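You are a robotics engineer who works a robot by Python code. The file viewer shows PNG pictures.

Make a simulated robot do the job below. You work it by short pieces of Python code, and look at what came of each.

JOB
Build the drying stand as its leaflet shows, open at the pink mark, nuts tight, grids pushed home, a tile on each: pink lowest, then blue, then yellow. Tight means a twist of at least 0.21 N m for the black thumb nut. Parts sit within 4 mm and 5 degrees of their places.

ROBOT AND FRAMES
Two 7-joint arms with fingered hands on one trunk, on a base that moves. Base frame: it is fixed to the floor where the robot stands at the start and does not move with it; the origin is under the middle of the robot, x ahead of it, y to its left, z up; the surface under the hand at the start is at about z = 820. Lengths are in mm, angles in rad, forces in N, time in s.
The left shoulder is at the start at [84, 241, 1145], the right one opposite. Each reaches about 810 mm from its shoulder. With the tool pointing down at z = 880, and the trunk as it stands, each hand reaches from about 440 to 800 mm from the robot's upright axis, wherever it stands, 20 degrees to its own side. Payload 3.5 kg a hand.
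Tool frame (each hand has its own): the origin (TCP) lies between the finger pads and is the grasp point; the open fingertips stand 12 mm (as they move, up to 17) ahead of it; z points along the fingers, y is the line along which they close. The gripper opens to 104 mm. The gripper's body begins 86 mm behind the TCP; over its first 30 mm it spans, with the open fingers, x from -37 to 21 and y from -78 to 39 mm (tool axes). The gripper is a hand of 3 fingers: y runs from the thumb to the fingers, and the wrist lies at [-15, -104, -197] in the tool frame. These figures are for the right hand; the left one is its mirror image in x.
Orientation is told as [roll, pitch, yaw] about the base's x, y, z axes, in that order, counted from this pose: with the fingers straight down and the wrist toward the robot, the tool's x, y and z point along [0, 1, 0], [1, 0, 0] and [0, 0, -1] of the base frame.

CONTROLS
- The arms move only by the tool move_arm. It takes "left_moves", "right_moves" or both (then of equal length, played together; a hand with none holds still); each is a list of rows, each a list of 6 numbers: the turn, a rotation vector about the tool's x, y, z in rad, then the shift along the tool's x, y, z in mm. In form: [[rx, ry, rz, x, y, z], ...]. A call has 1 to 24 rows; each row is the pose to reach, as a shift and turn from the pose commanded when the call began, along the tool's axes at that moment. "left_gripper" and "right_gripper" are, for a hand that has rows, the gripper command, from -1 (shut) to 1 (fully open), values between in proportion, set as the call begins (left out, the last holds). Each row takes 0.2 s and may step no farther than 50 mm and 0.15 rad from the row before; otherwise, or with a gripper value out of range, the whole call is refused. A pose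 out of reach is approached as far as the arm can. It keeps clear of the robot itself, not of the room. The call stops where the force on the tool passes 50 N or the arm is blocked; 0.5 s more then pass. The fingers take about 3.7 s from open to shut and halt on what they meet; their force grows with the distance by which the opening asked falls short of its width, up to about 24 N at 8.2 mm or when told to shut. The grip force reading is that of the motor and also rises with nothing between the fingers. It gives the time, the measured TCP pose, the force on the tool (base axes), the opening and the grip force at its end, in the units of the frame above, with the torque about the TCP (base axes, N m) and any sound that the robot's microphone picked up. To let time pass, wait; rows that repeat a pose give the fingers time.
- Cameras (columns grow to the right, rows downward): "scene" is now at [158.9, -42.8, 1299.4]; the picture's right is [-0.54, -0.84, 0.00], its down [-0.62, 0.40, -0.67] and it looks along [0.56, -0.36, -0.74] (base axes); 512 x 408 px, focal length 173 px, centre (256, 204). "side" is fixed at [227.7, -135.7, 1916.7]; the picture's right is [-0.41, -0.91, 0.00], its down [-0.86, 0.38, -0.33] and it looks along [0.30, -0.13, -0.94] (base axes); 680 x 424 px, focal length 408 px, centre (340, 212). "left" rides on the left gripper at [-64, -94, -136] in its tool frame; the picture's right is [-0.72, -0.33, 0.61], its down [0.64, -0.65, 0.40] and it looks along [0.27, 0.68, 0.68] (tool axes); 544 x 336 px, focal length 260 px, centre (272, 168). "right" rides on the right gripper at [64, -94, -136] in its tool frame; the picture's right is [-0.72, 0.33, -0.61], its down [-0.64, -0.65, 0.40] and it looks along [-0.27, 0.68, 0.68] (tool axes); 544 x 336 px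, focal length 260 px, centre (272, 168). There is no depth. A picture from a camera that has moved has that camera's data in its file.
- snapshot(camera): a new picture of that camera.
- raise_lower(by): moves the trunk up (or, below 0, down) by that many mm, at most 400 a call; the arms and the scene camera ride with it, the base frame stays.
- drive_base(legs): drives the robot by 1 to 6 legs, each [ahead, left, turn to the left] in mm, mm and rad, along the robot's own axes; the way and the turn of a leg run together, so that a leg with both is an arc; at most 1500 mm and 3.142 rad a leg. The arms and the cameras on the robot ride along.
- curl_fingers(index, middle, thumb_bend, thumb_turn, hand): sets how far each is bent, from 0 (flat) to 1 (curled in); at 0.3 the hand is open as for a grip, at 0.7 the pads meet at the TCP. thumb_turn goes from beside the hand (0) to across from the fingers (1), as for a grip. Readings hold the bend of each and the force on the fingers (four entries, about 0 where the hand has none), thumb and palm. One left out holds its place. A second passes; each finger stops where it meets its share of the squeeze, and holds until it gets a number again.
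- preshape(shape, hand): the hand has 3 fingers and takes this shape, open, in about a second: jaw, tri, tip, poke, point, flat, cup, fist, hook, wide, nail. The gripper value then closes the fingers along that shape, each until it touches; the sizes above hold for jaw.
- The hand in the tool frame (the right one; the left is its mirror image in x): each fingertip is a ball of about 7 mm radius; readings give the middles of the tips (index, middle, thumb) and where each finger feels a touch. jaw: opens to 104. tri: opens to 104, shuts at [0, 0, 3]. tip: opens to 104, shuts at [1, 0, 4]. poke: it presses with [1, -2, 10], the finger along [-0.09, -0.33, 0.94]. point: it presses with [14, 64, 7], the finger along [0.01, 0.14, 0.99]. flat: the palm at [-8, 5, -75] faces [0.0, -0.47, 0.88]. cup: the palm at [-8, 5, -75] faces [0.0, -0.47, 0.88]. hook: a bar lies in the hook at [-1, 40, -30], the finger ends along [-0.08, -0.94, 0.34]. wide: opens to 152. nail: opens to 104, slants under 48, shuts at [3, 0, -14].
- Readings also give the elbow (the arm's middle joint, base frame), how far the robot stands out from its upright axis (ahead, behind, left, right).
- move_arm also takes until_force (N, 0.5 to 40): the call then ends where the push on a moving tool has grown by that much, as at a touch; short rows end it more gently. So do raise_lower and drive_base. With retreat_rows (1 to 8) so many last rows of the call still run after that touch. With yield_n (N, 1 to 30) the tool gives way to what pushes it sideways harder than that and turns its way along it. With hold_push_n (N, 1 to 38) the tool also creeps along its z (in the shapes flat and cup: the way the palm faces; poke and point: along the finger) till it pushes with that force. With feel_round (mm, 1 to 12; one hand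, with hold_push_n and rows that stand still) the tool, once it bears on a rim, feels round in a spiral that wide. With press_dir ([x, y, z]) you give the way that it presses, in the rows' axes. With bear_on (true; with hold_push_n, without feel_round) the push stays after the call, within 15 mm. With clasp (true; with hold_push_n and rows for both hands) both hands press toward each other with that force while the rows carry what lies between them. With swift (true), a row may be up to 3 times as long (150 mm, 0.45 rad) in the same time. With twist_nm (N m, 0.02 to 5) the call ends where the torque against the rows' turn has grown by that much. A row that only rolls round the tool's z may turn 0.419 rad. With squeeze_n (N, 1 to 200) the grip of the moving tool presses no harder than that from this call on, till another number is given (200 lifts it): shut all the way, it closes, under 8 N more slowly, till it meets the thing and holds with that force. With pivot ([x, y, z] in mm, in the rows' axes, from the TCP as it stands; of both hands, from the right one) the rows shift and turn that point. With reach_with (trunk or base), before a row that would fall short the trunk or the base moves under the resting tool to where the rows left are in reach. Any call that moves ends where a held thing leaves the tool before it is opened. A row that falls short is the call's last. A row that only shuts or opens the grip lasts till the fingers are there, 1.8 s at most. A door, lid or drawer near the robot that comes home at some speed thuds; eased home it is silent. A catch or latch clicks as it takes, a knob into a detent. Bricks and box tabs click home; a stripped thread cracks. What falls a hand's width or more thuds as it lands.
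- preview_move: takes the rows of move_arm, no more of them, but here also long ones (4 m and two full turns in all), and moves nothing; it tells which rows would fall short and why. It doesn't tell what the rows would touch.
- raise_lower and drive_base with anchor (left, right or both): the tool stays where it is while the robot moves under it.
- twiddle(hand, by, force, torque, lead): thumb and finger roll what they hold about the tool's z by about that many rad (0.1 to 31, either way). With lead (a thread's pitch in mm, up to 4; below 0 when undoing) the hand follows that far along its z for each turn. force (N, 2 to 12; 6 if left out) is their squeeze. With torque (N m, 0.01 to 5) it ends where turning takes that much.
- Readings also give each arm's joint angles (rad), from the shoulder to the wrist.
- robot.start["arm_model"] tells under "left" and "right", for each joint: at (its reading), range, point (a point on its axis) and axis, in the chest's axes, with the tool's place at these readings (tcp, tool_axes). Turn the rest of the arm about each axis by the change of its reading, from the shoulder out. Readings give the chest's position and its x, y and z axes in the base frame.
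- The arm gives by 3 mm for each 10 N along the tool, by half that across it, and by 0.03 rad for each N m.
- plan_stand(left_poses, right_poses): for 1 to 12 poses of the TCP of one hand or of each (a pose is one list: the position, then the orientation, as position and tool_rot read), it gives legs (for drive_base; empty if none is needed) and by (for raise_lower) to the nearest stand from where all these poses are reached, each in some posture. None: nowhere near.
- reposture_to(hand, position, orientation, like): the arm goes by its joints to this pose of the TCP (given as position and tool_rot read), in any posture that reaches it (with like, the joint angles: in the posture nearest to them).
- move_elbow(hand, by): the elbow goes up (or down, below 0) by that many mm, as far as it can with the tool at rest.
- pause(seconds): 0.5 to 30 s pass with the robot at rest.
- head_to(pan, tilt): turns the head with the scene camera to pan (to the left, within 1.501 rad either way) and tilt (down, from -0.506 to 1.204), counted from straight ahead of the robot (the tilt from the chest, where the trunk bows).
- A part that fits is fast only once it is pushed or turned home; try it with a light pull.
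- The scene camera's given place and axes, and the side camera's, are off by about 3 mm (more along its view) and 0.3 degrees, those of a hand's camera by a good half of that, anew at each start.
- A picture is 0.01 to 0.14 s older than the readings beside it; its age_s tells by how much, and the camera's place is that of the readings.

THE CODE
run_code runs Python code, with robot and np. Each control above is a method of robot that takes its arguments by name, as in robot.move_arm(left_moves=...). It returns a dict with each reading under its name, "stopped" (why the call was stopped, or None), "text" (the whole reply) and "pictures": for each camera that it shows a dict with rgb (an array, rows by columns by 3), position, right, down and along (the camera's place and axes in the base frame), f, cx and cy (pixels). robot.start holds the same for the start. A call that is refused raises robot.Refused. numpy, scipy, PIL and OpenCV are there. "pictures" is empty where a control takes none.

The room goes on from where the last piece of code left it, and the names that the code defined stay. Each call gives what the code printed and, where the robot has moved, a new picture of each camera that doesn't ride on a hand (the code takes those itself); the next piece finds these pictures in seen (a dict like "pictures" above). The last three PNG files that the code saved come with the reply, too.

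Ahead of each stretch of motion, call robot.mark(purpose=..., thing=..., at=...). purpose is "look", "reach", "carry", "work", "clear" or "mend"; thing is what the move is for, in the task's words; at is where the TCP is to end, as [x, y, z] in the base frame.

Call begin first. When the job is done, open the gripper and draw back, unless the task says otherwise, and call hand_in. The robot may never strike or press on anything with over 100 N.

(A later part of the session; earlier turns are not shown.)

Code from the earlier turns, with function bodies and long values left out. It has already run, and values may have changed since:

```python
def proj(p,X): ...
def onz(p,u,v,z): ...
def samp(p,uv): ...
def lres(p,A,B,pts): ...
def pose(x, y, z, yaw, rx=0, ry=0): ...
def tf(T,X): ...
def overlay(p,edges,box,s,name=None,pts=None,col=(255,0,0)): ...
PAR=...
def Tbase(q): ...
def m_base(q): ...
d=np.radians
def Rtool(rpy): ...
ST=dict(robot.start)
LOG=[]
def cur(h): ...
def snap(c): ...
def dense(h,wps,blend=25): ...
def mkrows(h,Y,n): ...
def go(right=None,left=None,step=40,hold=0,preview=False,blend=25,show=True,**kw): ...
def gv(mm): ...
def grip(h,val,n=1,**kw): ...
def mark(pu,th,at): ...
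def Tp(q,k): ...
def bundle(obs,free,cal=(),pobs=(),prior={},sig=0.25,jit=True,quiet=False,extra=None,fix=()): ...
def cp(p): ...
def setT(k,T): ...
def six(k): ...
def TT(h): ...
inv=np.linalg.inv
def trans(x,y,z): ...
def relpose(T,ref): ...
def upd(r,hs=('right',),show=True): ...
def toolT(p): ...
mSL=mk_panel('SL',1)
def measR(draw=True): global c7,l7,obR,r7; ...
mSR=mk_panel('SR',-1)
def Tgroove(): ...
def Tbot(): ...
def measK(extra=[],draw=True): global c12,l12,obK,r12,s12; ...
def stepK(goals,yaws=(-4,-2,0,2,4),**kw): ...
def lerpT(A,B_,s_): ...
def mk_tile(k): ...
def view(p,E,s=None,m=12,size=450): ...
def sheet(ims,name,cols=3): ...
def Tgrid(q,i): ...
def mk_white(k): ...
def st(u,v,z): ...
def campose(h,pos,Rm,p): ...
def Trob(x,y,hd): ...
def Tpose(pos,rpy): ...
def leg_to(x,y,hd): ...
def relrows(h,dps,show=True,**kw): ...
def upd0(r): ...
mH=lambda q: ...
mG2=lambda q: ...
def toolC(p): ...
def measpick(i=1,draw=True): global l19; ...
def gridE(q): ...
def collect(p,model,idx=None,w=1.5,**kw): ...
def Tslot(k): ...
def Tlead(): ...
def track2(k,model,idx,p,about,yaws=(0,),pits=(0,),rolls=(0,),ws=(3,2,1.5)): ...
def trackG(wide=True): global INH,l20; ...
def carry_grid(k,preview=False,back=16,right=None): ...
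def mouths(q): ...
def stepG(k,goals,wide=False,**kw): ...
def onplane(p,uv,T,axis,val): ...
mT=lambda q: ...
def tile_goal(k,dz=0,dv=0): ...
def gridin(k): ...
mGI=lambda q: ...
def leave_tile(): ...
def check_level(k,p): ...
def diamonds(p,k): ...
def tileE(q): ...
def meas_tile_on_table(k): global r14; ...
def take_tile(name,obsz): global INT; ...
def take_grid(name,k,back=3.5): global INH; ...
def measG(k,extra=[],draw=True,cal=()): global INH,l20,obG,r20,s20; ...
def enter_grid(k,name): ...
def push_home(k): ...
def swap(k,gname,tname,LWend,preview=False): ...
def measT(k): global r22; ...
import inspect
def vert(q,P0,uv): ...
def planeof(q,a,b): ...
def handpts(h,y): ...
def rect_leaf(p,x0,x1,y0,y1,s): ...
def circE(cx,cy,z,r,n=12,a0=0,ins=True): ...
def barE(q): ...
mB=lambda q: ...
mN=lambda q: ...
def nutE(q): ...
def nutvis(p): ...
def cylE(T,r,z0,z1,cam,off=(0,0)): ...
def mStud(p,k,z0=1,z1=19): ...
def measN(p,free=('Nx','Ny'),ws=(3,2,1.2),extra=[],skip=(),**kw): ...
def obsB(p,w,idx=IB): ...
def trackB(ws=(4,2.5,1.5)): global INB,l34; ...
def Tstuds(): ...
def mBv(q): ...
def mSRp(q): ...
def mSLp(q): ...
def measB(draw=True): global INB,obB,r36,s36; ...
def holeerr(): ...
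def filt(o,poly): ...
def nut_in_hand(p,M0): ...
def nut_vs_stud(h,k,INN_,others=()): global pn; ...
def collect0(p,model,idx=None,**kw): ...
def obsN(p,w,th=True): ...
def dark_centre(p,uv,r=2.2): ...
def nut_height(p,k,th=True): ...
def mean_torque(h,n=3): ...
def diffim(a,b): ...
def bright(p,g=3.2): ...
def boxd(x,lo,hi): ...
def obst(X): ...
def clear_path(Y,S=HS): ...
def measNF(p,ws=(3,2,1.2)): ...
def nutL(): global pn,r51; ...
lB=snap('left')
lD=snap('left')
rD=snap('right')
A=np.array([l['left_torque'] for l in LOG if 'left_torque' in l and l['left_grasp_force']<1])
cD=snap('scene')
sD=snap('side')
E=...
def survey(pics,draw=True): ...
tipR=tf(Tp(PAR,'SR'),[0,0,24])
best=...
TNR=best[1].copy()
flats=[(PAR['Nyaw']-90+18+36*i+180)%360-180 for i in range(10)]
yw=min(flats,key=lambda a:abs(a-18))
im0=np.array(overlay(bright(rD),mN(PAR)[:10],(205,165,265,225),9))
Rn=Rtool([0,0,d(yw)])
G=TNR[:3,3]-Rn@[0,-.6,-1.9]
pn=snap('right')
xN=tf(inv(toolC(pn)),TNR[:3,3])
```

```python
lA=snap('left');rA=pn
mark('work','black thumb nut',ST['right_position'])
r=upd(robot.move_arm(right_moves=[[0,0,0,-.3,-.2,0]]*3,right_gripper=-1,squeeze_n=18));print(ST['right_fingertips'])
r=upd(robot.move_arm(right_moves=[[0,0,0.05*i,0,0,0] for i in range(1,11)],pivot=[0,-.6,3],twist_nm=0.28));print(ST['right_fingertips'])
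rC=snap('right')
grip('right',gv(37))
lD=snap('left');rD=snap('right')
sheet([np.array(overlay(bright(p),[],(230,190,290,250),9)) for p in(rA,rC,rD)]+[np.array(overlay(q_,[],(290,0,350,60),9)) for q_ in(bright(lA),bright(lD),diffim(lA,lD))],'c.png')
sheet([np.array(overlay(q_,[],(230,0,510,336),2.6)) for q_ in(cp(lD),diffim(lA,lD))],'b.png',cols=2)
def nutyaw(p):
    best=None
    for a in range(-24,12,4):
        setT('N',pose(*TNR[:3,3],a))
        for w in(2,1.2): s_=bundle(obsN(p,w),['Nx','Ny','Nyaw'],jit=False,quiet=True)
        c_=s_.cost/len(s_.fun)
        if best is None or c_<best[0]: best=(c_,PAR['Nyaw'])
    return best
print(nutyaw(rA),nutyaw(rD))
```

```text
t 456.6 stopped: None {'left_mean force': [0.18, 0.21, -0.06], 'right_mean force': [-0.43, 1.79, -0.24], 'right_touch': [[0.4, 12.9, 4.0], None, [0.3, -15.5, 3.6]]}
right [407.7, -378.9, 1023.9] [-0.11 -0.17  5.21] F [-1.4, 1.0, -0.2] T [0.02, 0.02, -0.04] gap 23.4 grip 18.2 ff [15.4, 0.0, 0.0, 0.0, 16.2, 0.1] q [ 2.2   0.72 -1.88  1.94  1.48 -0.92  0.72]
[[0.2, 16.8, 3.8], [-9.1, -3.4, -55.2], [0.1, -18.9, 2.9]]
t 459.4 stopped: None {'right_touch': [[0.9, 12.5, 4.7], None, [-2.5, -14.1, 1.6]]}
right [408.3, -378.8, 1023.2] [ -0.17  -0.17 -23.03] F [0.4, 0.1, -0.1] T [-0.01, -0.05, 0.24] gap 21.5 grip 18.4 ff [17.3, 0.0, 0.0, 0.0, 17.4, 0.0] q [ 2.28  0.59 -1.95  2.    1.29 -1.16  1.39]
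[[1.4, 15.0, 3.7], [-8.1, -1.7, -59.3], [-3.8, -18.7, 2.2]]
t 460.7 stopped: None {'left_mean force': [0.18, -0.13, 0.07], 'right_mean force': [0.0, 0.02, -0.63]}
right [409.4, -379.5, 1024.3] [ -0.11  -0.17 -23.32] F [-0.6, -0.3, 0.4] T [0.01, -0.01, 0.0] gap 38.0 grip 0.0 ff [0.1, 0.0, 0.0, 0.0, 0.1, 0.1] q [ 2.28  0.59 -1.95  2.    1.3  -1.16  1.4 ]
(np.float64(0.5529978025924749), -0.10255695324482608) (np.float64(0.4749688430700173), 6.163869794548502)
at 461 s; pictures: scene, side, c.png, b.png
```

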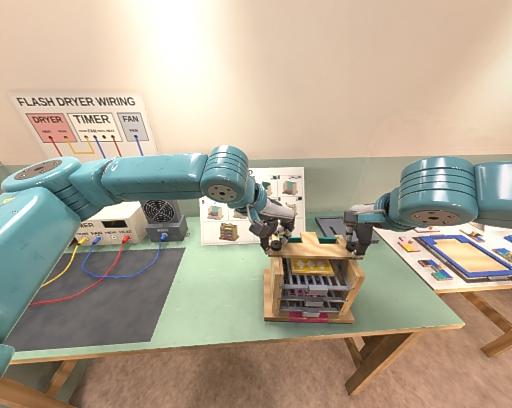

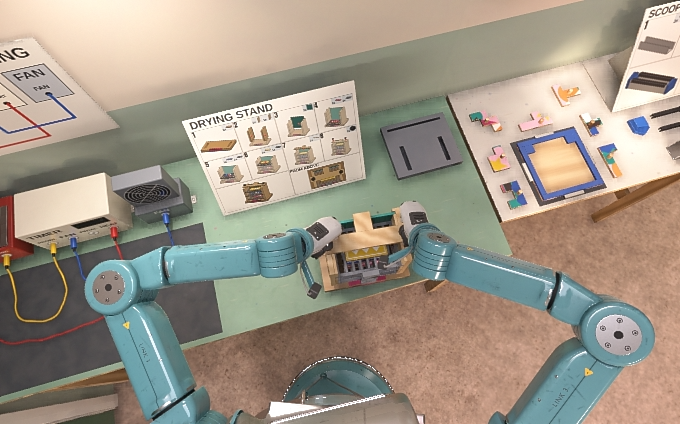

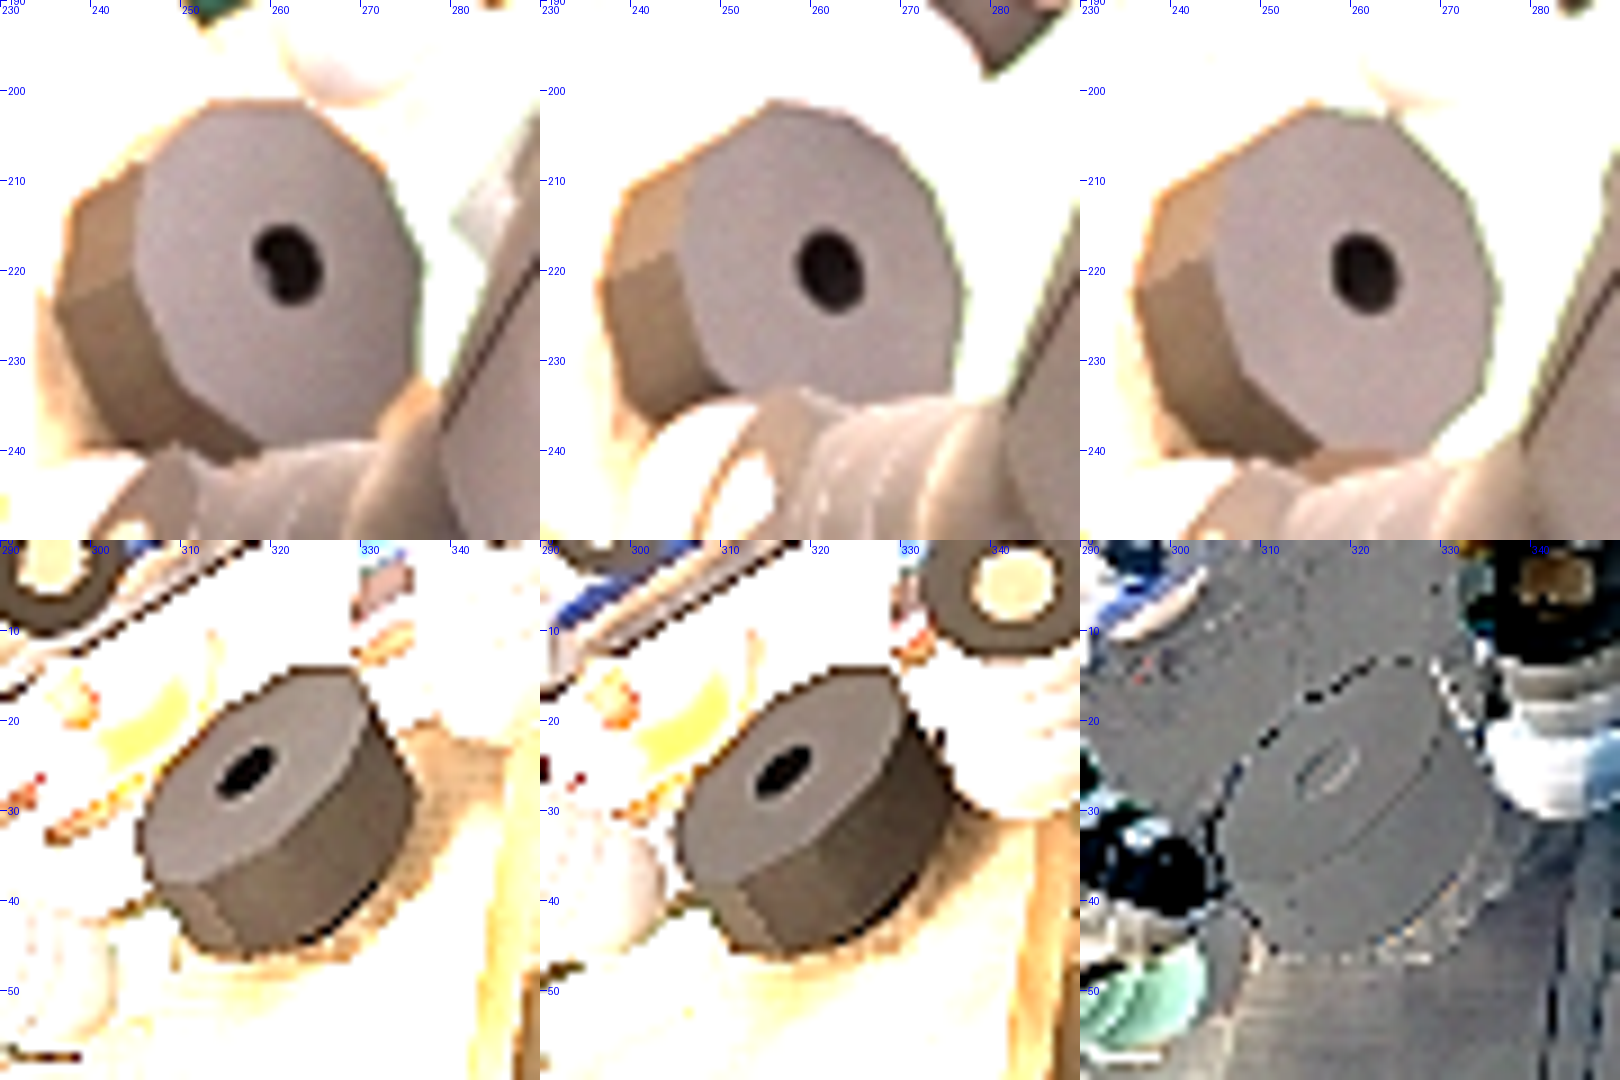

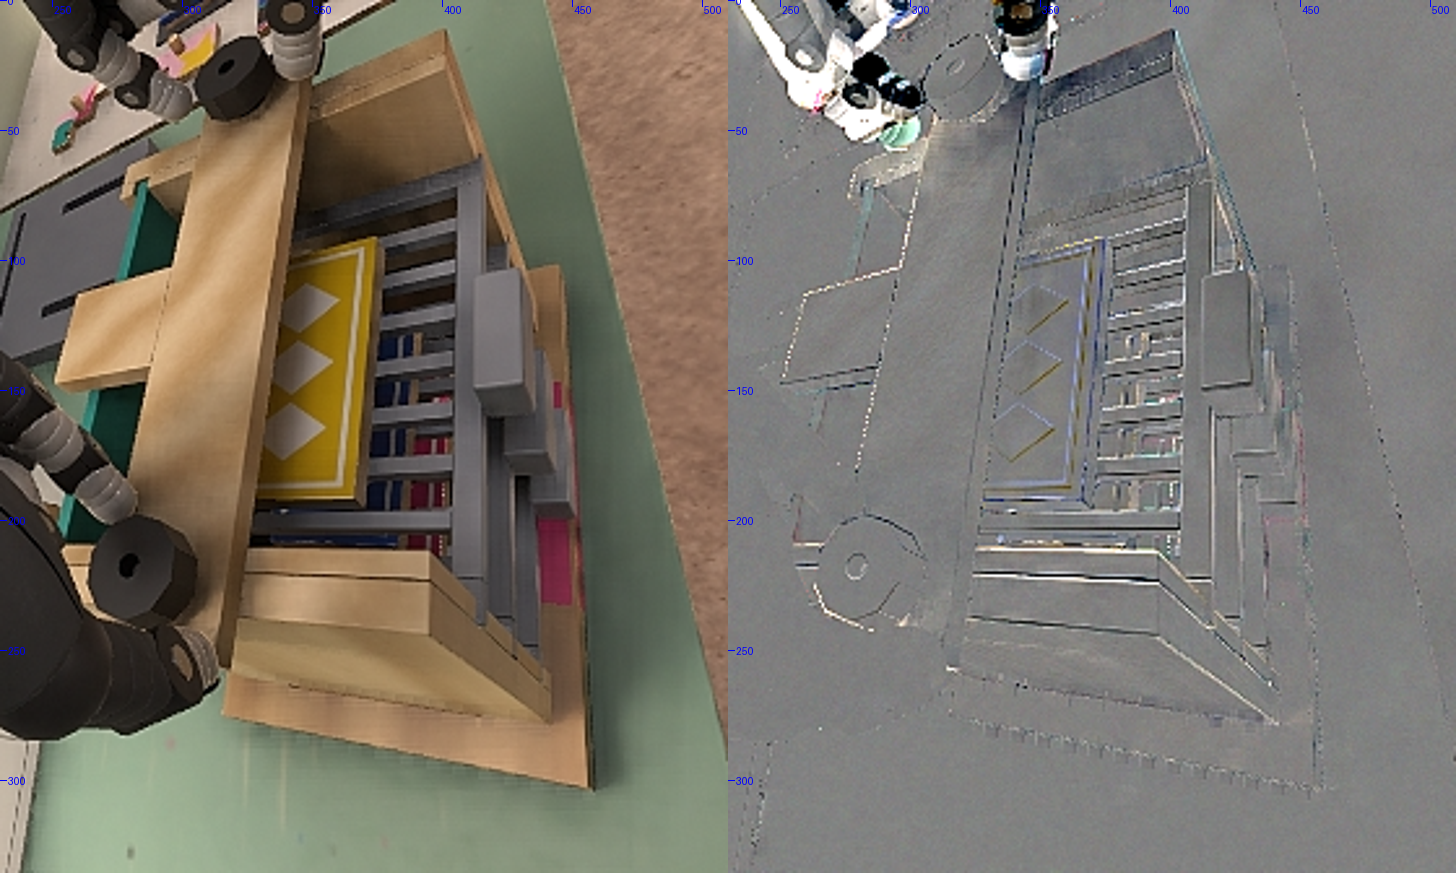

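```python
rows=[[0,0,0.05*i,0,0,0] for i in range(1,8)]
pv=robot.preview_move(left_moves=rows)['text'];print(pv.split('\n')[0])
lA=snap('left');rA=snap('right');cA=snap('scene')
TNR_=TNR.copy();tipL=tf(Tp(PAR,'SL'),[0,0,24]);TNR=pose(tipL[0],tipL[1],PAR['Bz']+16.1,0)
for w in(2.5,1.3): bundle([collect(lA,mB,[0,2,3,6,7,8],w=w),collect(lA,mSLp,[0,1,4],w=w),collect(lA,m_base,[0,3],w=w)],[],quiet=True)
y0=nutyaw(lA);xN=tf(inv(toolC(lA)),Tp(PAR,'N')[:3,3]);print(y0,xN)
e=xN-[-.1,-.6,-1.7]
if pv.startswith('every') and np.abs(e).max()<2.6:
    mark('work','black thumb nut',ST['left_position'])
    r=upd(robot.move_arm(left_moves=[[0,0,0]+[float(a) for a in e]]*3,left_gripper=-1,squeeze_n=18),('left',));print(ST['left_fingertips'])
    r=upd(robot.move_arm(left_moves=rows,pivot=[-.1,-.6,3],twist_nm=0.34),('left',));print(ST['left_fingertips'])
    lC=snap('left')
    grip('left',gv(37))
    lD=snap('left');rD=snap('right');print(y0,nutyaw(lD))
    sheet([np.array(overlay(bright(p),[],(254,190,314,250),9)) for p in(lA,lC,lD)],'c.png')
```

```text
every row is in reach
(np.float64(0.4051375603737993), -14.125906204629961) [ 1.51  0.96 -2.02]
t 461.7 stopped: None {'left_mean force': [0.18, 0.01, -0.01], 'left_touch': [[-0.3, 12.0, 4.0], None, [-0.1, -14.1, 2.4]], 'right_mean force': [-0.17, 0.03, -0.06]}
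left [453.8, -204.9, 1024.7] [ -0.4   -0.17 -65.26] F [0.2, -0.8, 0.4] T [0.01, 0.01, 0.02] gap 21.8 grip 18.1 ff [8.9, 0.1, 0.0, 0.1, 8.7, 0.1] q [ 1.9   0.69 -1.49  2.07  1.31 -1.2   0.82]
[[0.3, 16.1, 4.1], [8.5, -3.8, -48.9], [-0.4, -20.4, 2.5]]
t 463.5 stopped: None {'left_touch': [[-2.5, 12.2, 3.8], None, [-2.5, -13.0, 2.2]]}
left [455.4, -203.7, 1025.4] [  0.    -0.46 -84.97] F [3.1, 1.4, 0.4] T [0.02, 0.0, 0.1] gap 19.5 grip 17.9 ff [16.1, 0.1, 0.0, 0.0, 14.5, 0.0] q [ 1.84  0.72 -1.44  1.98  1.52 -1.1   0.32]
[[-0.1, 15.2, 4.8], [7.3, -1.8, -59.3], [-2.6, -18.1, 3.1]]
t 465.1 stopped: None {'left_mean force': [1.2, 0.25, -0.4], 'right_mean force': [-0.1, 0.09, 0.18]}
left [452.8, -205.3, 1026.2] [ -0.11  -0.57 -85.14] F [0.3, 0.4, 0.2] T [0.01, -0.01, 0.01] gap 37.8 grip 0.1 ff [0.1, 0.0, 0.1, 0.0, 0.0, 0.1] q [ 1.84  0.72 -1.43  1.98  1.52 -1.1   0.32]
(np.float64(0.4051375603737993), -14.125906204629961) (np.float64(0.4079565437171859), -7.572058071342051)
at 465 s; pictures: scene, side, c.png
```

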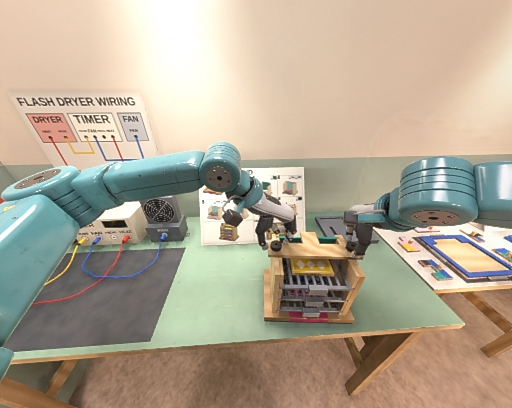

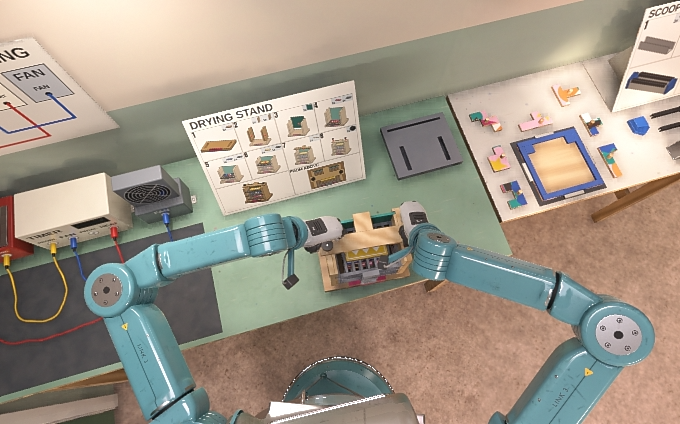

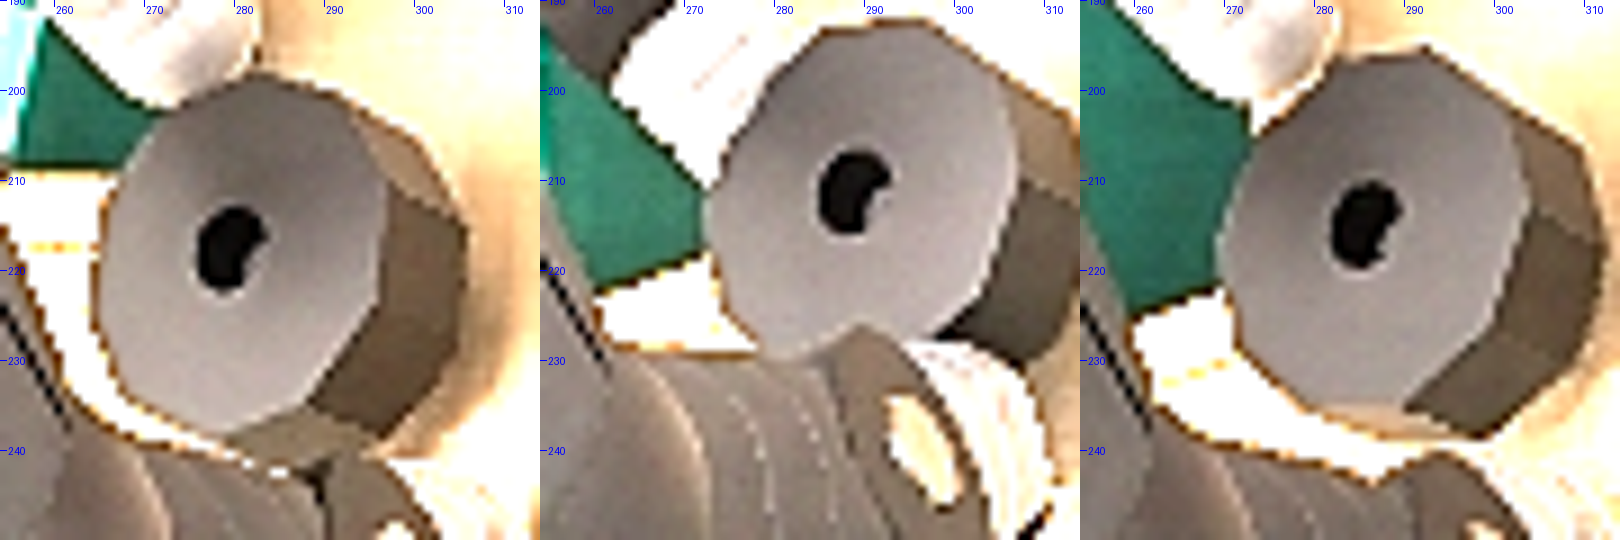

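```python
def nutoff(p):
    uv=dark_centre(p,(283,216.5),5.5);q=cp(p)
    for w in(2.5,1.3): bundle([collect(p,mB,[0,2,3,6,7,8],w=w),collect(p,mSLp,[0,1,4],w=w),collect(p,m_base,[0,3],w=w)],[],quiet=True)
    X=onz(cp(p),*uv,PAR['Bz']+16.1);x=tf(inv(toolC(p)),X);print('hole px',uv,'in tool',x,'world',X);return x,X
x0,X0=nutoff(lB);x,X=nutoff(lD)
Rn=Rtool([0,0,d(-24)]);Tc=toolC(lD);Tg=np.eye(4);Tg[:3,:3]=Rn;Tg[:3,3]=X-Rn@[-.3,-.5,-1.8];Tg=TT('left')@inv(Tc)@Tg
q0,_=cur('right');Rw=Rtool([0,-d(8),d(18)]);Pw=np.array(st(128,-35,1060));RW=[(q0+[0,0,32],None),(Pw,Rw)]
LW=[(Tg[:3,3],Tg[:3,:3])]
YL,YR=dense('left',LW,12),dense('right',RW,12)
dmin=min(np.linalg.norm(handpts('left',YL[int(s_*(len(YL)-1))])[:,None]-handpts('right',YR[int(s_*(len(YR)-1))])[None],axis=2).min() for s_ in np.linspace(0,1,30))
pv=robot.preview_move(left_moves=mkrows('left',YL,16),right_moves=mkrows('right',YR,16))['text'];print(dmin,pv.split('\n')[0])
if pv.startswith('every') and dmin>90:
    mark('mend','black thumb nut',Tg[:3,3])
    go(left=LW,right=RW,blend=12,step=24)
    lA=snap('left');rA=snap('right');x,X=nutoff(lA)
    sheet([np.array(overlay(bright(lA),[],(254,190,314,250),9)),np.array(overlay(bright(rA),[],(120,0,180,60),9))],'c.png',cols=2)
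    overlay(cp(rA),[],(0,0,300,336),3,'b.png')
```

```text
hole px [282.16 217.49] in tool [-0.2  -0.11 -1.75] world [ 450.76 -204.54 1026.59]
hole px [285.34 214.75] in tool [-2.97  0.21 -1.45] world [ 451.03 -204.82 1026.59]
132.36034882235373 every row is in reach
t 469.0 stopped: None {}
right [364.1, -407.8, 1061.5] [ 0.06 -8.08 17.99] F [-0.2, 0.0, -0.4] T [-0.03, 0.02, 0.02] gap 38.2 grip 0.0 ff [0.0, 0.1, 0.1, 0.0, 0.1, 0.0] q [ 2.25  1.01 -1.84  2.05  1.68 -0.82  0.28]
left [451.3, -205.1, 1026.4] [  0.11   0.34 -24.01] F [0.0, 0.0, -0.1] T [0.01, -0.01, 0.04] gap 37.8 grip 0.0 ff [0.0, 0.0, 0.0, 0.0, 0.0, 0.1] q [ 2.    0.47 -1.56  2.08  1.19 -1.64  1.66]
hole px [281.66 219.06] in tool [ 0.63 -0.78 -1.67] world [ 450.65 -204.51 1026.59]
at 469 s; pictures: scene, side, c.png, b.png
```

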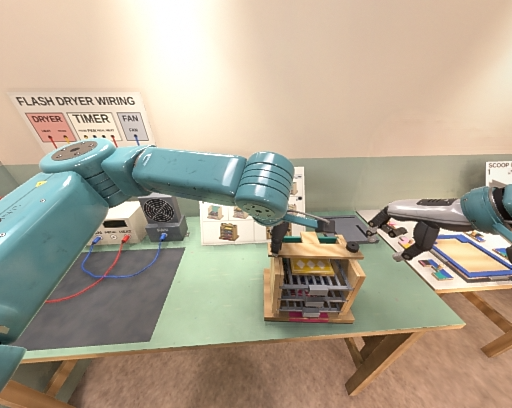

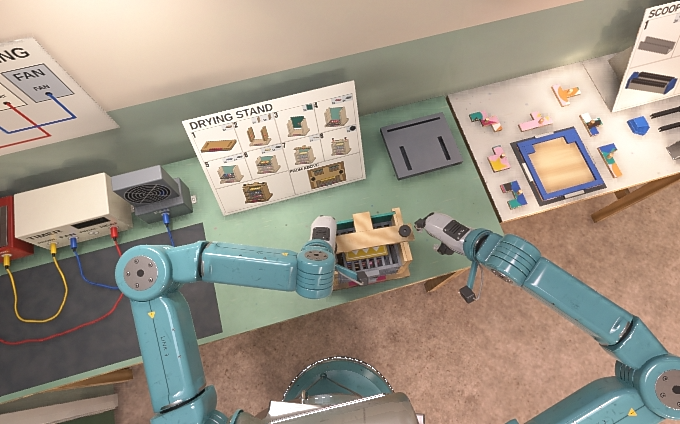

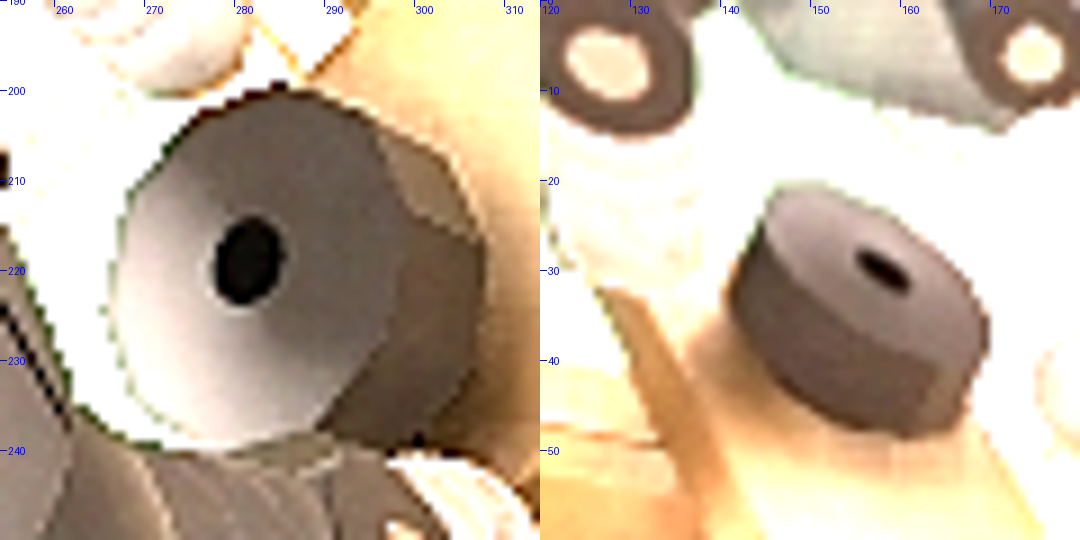

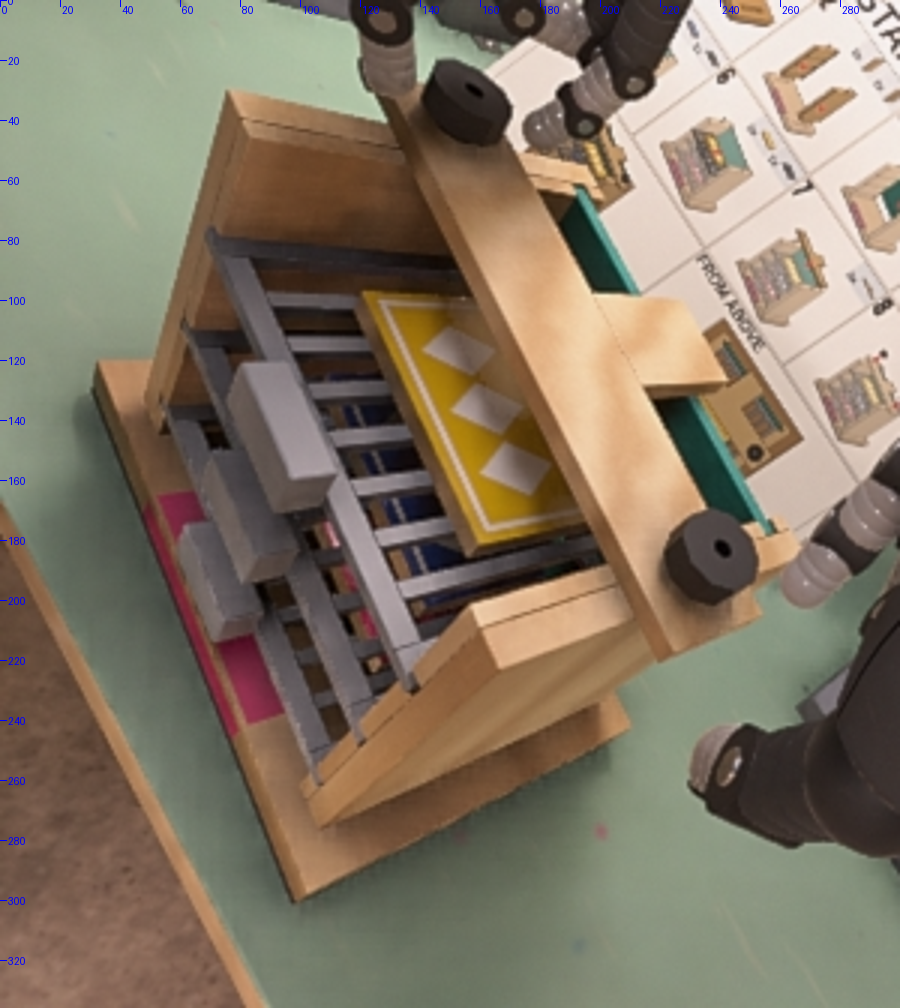

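```python
mark('work','black thumb nut',ST['left_position'])
r=upd(robot.move_arm(left_moves=[[0,0,0,.6,-.3,0]]*6,left_gripper=-1,squeeze_n=21),('left',));print(ST['left_fingertips'])
lB2=snap('left');uv=dark_centre(lB2,(282,217.5),5.5);print(uv)
if np.linalg.norm(uv-[282,217.8])<2:
    r=upd(robot.move_arm(left_moves=[[0,0,0.06*i,0,0,0] for i in range(1,5)],pivot=[0,-.5,3],twist_nm=0.34),('left',));print(ST['left_fingertips'])
lC=snap('left')
grip('left',gv(37))
lD=snap('left');rD=snap('right')
sheet([np.array(overlay(bright(p),[],(254,190,314,250),9)) for p in(lB2,lC,lD)]+[np.array(overlay(q_,[],(125,5,185,65),9)) for q_ in(bright(rA),bright(rD),diffim(rA,rD))],'c.png')
```

```text
t 471.6 stopped: None {'left_mean force': [-0.53, -1.62, 0.2], 'right_mean force': [-0.03, -0.05, -0.05]}
left [452.8, -205.1, 1025.5] [  0.     0.29 -24.12] F [1.2, -6.0, 0.1] T [0.01, 0.0, 0.0] gap 16.5 grip 21.4 ff [0.0, 0.0, 0.1, 0.1, 0.0, 0.0] q [ 2.    0.47 -1.56  2.08  1.18 -1.64  1.66]
[[-2.7, 4.2, 0.7], [8.8, -3.9, -59.1], [-8.7, -2.4, -2.7]]
[282.29 209.3 ]
t 473.3 stopped: None {'left_mean force': [0.65, -2.43, 0.34], 'right_mean force': [-0.17, -0.09, -0.06]}
left [450.9, -205.6, 1025.7] [  0.11   0.29 -24.06] F [-0.2, -0.2, -0.7] T [-0.02, -0.01, -0.02] gap 38.3 grip 0.1 ff [0.0, 0.0, 0.0, 0.0, 0.0, 0.0] q [ 2.    0.47 -1.56  2.08  1.19 -1.64  1.66]
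at 473 s; pictures: scene, side, c.png
```

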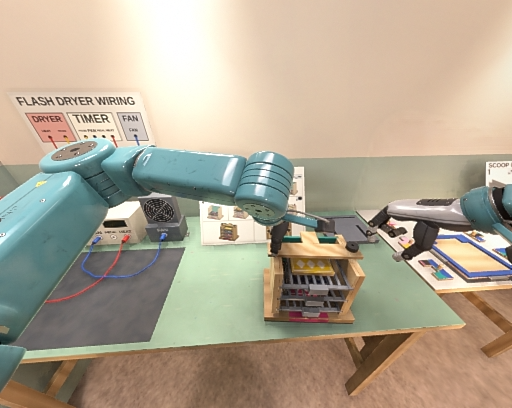

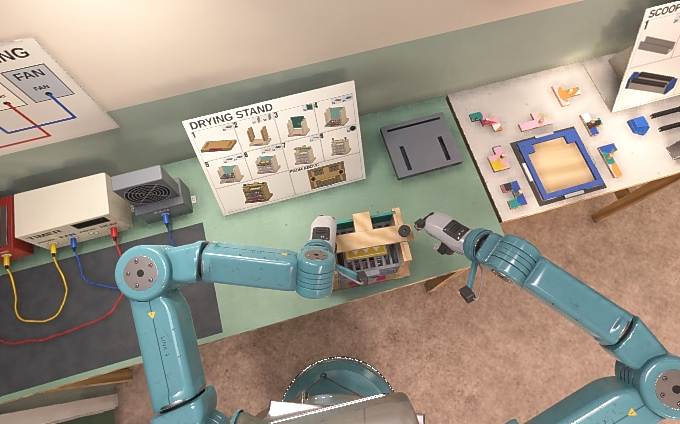

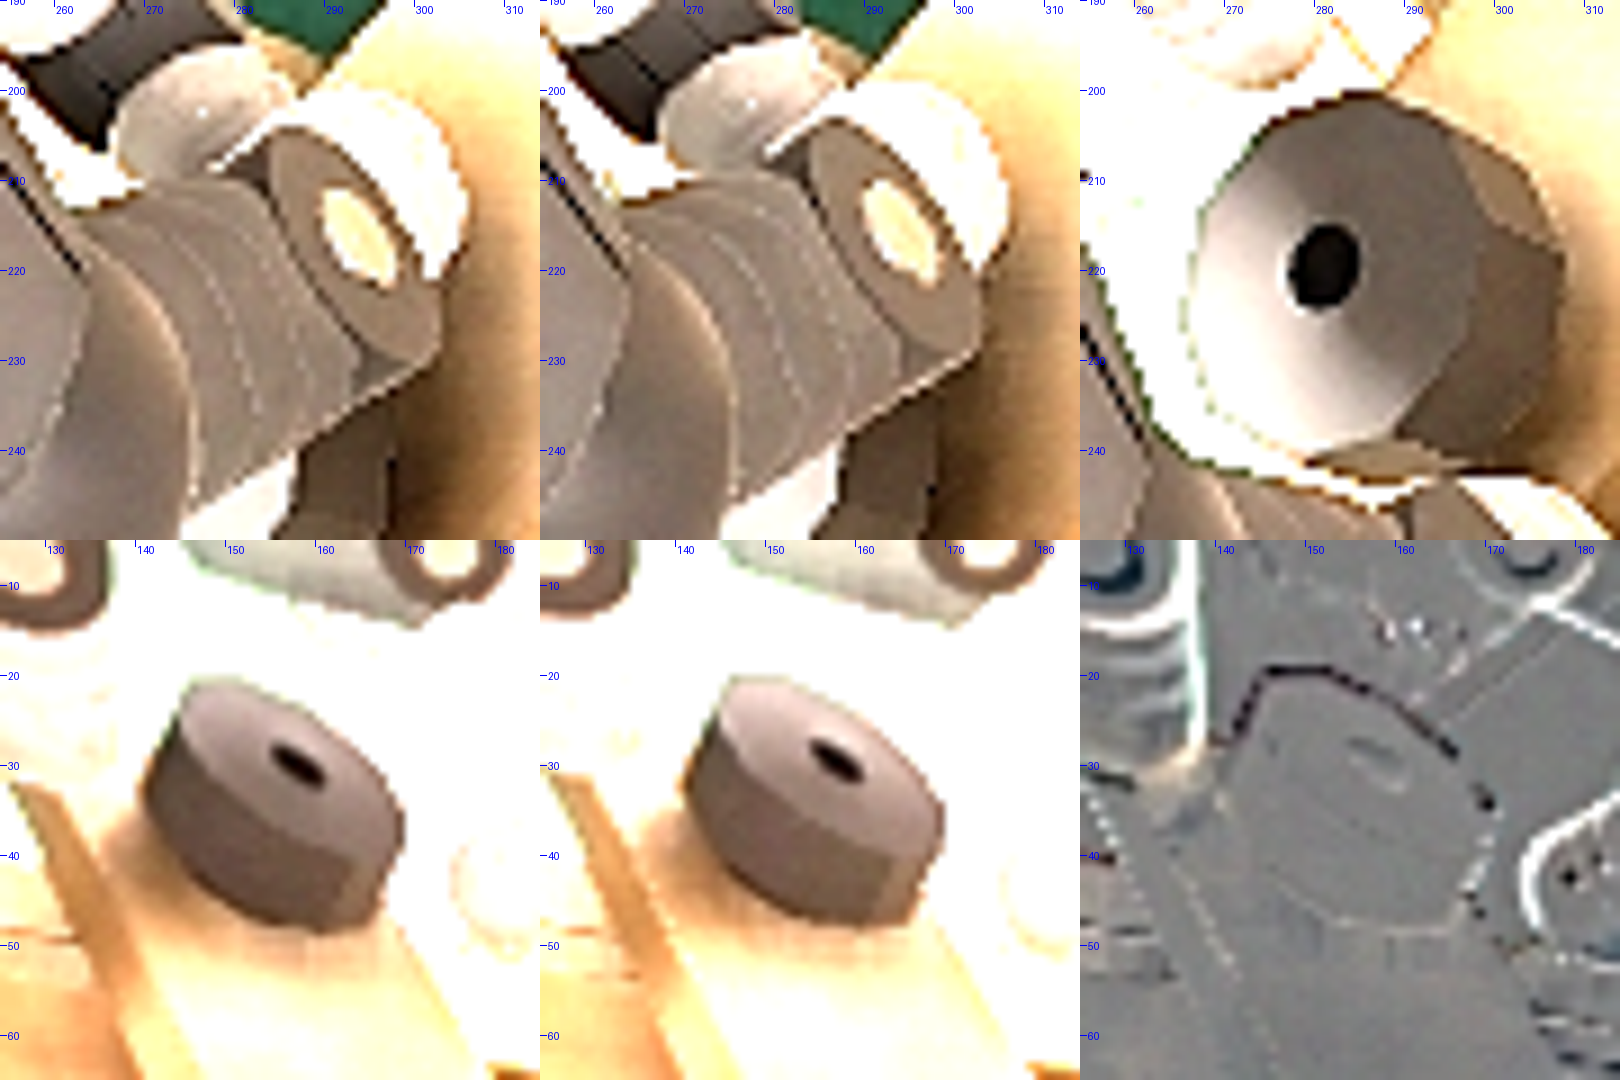

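```python
sD=snap('side');cD=snap('scene')
SV=survey([lD,rD,sD])
sheet([np.array(overlay(q_,[],(0,0,290,336),2.8)) for q_ in(cp(rD),diffim(rA,rD))],'c.png',cols=2)
```

```text
base [429.18, -292.18, -13.9]
SL [-91.     0.02 159.64] [0.05 0.24 0.38]
SR [ 88.53   0.24 160.49] [-0.07  0.03  0.36]
B [ -0.     0.45 168.96] [ 0.    0.   -0.33]
g1 GI 71 [-0.13 -8.04] 0.2
g1 T 113 [-0.89 -8.79] -0.41
g2 GI 49 [-1.45 -6.8 ] 0.31
g2 T 58 [-0.3  -7.39] -1.32
g3 GI 41 [-1.11 -8.78] -0.19
g3 T 43 [-0.91 -8.72] -0.76
at 473 s; pictures: a.png, b.png, c.png
```

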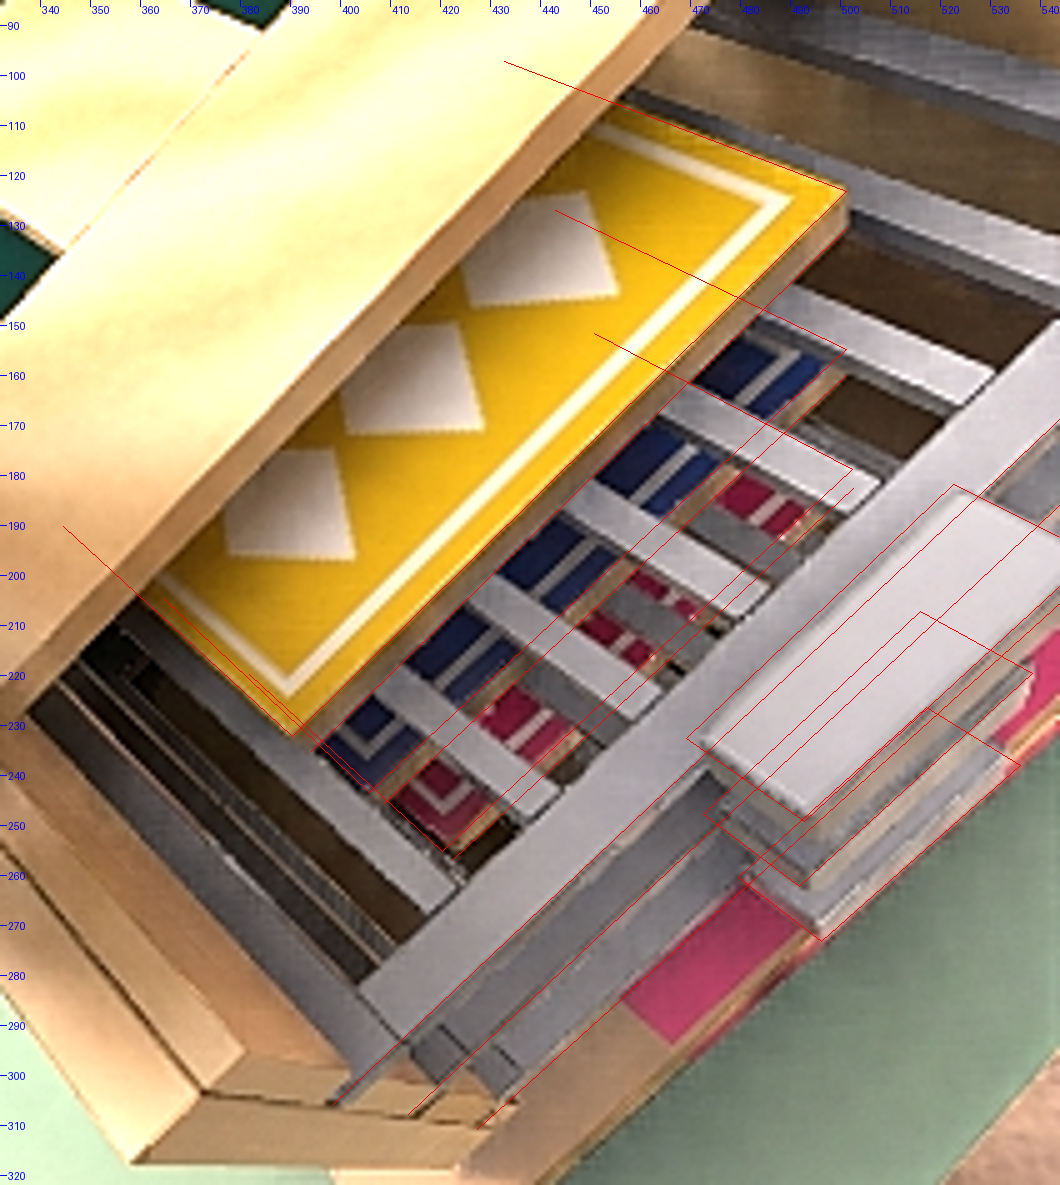

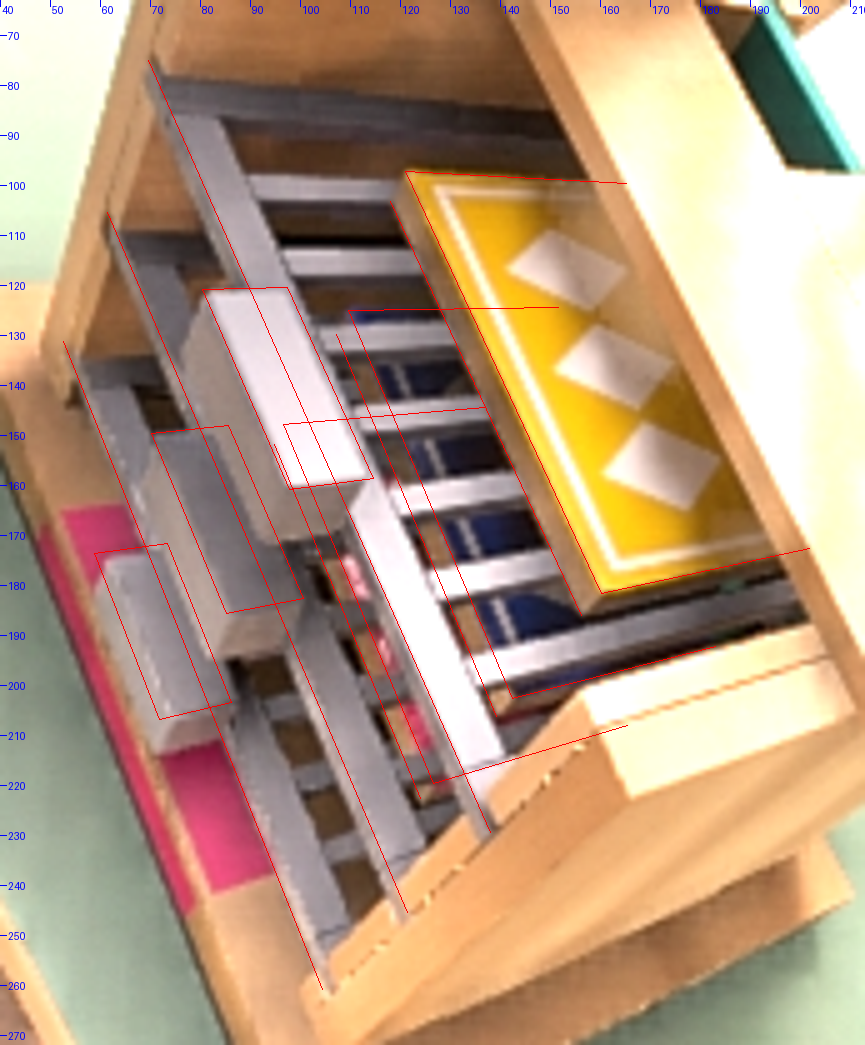

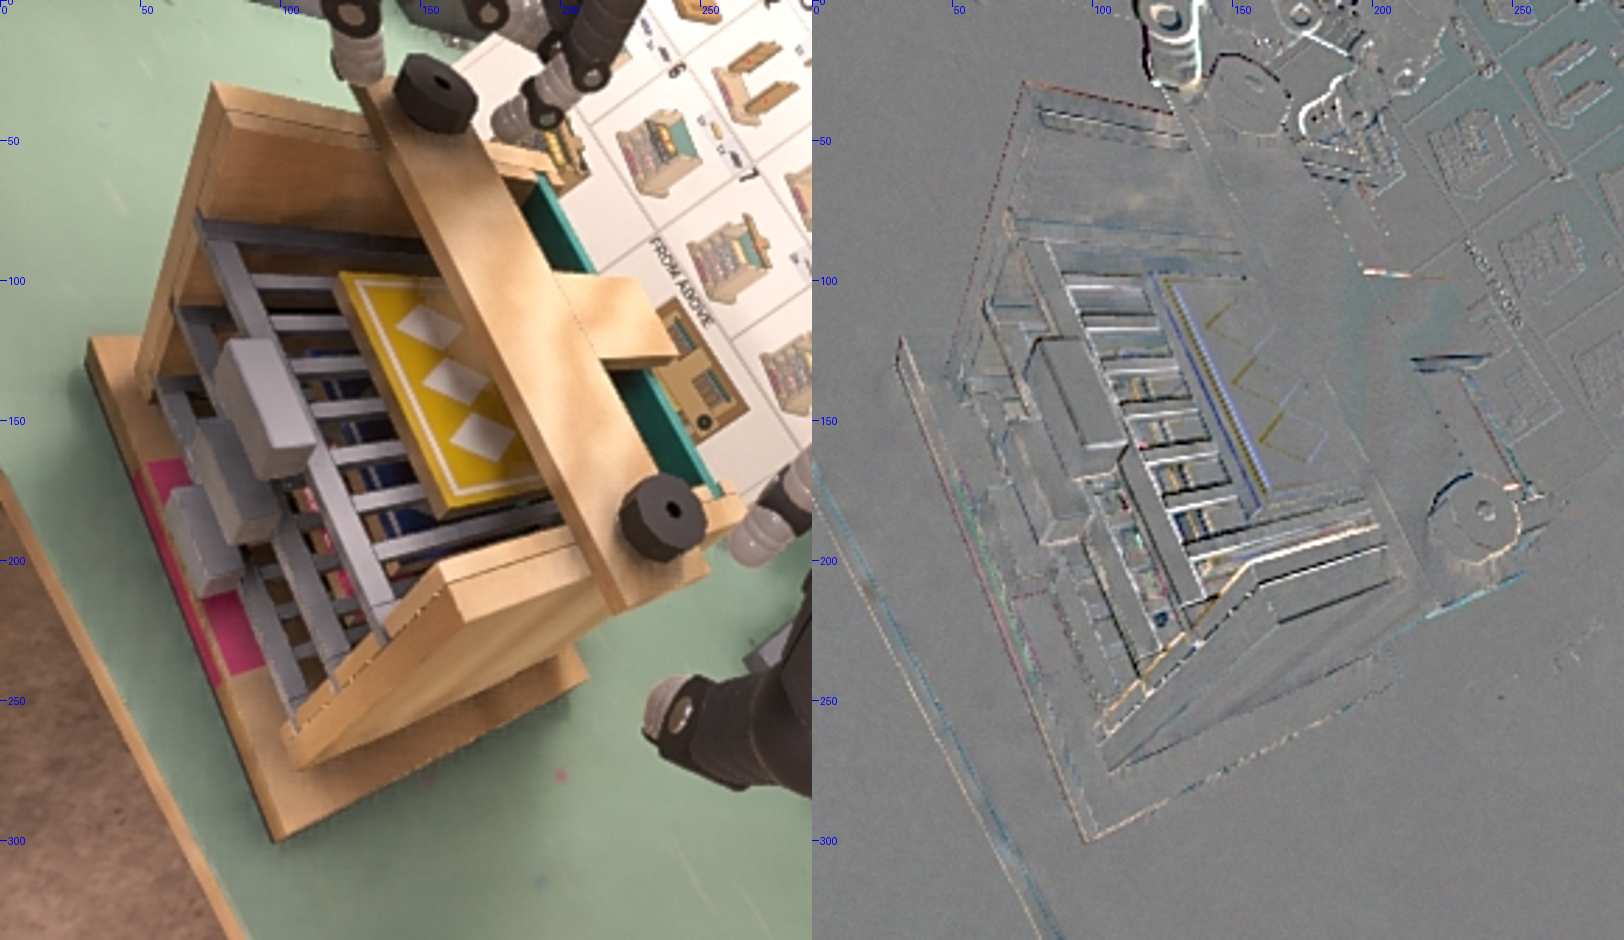

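```python
ims=[];Tb=Tbase(PAR)
for k in('g1','g2','g3'):
    gridin(k);T0=Tp(PAR,'GI');z=T0[2,3]
    for p in(rD,lD):
        sc=[]
        for v in np.arange(-10,-4,.25):
            setT('GI',pose(*st(0,v,z),PAR['byaw']+.1));q=cp(p);E=gridE(PAR);tot=0
            for zz in(0,-6):
                for u0,u1 in(((-70,-30),(40,72)) if p['cam']=='right' else ((-76,-40),)):
                    A,B=proj(q,tf(Tp(PAR,'GI'),[[u0,-57.5,zz],[u1,-57.5,zz]]));t=(B-A)/np.linalg.norm(B-A);n=np.array([-t[1],t[0]]);P=A+(B-A)*np.linspace(0,1,40)[:,None]
                    tot+=np.linalg.norm((samp(p,P+n*.5)-samp(p,P-n*.5)).mean(0))
            sc.append(tot)
        print(k,p['cam'],np.arange(-10,-4,.25)[int(np.argmax(sc))],np.round(sc[::2]).astype(int))
    setT('GI',pose(*st(0,-6.5,z),PAR['byaw']+.1));E=[mGI(PAR)[i] for i in(0,4,12,13,14,15,16)]+mSL(PAR)[4:6]+mSR(PAR)[4:6]
    for p,u in((rD,65),(rD,10),(lD,-62)):
        c=proj(cp(p),tf(Tp(PAR,'GI'),[u,-60,0])).astype(int);ims.append(np.array(overlay(bright(p,1.6),E,(int(c[0]-22),int(c[1]-22),int(c[0]+22),int(c[1]+22)),10)))
sheet(ims,'a.png')
```

```text
g1 right -8.0 [ 29  15  52 136 167  90  19  25  79 114  85  26]
g1 left -8.25 [ 9  9 17 31 48 16 50  2  4  2  1  3]
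g2 right -6.75 [ 21  70 118 103  47  57 108 117  67  20  16  16]
g2 left -6.25 [ 4  3  3  2  4 10 20 14 25 10  6  2]
g3 right -7.0 [24 58 84 66 47 75 94 72 43 35 32 29]
g3 left -7.25 [ 3  5  6 16 28 31 26 26  6  8  4  2]
at 473 s; pictures: a.png
```

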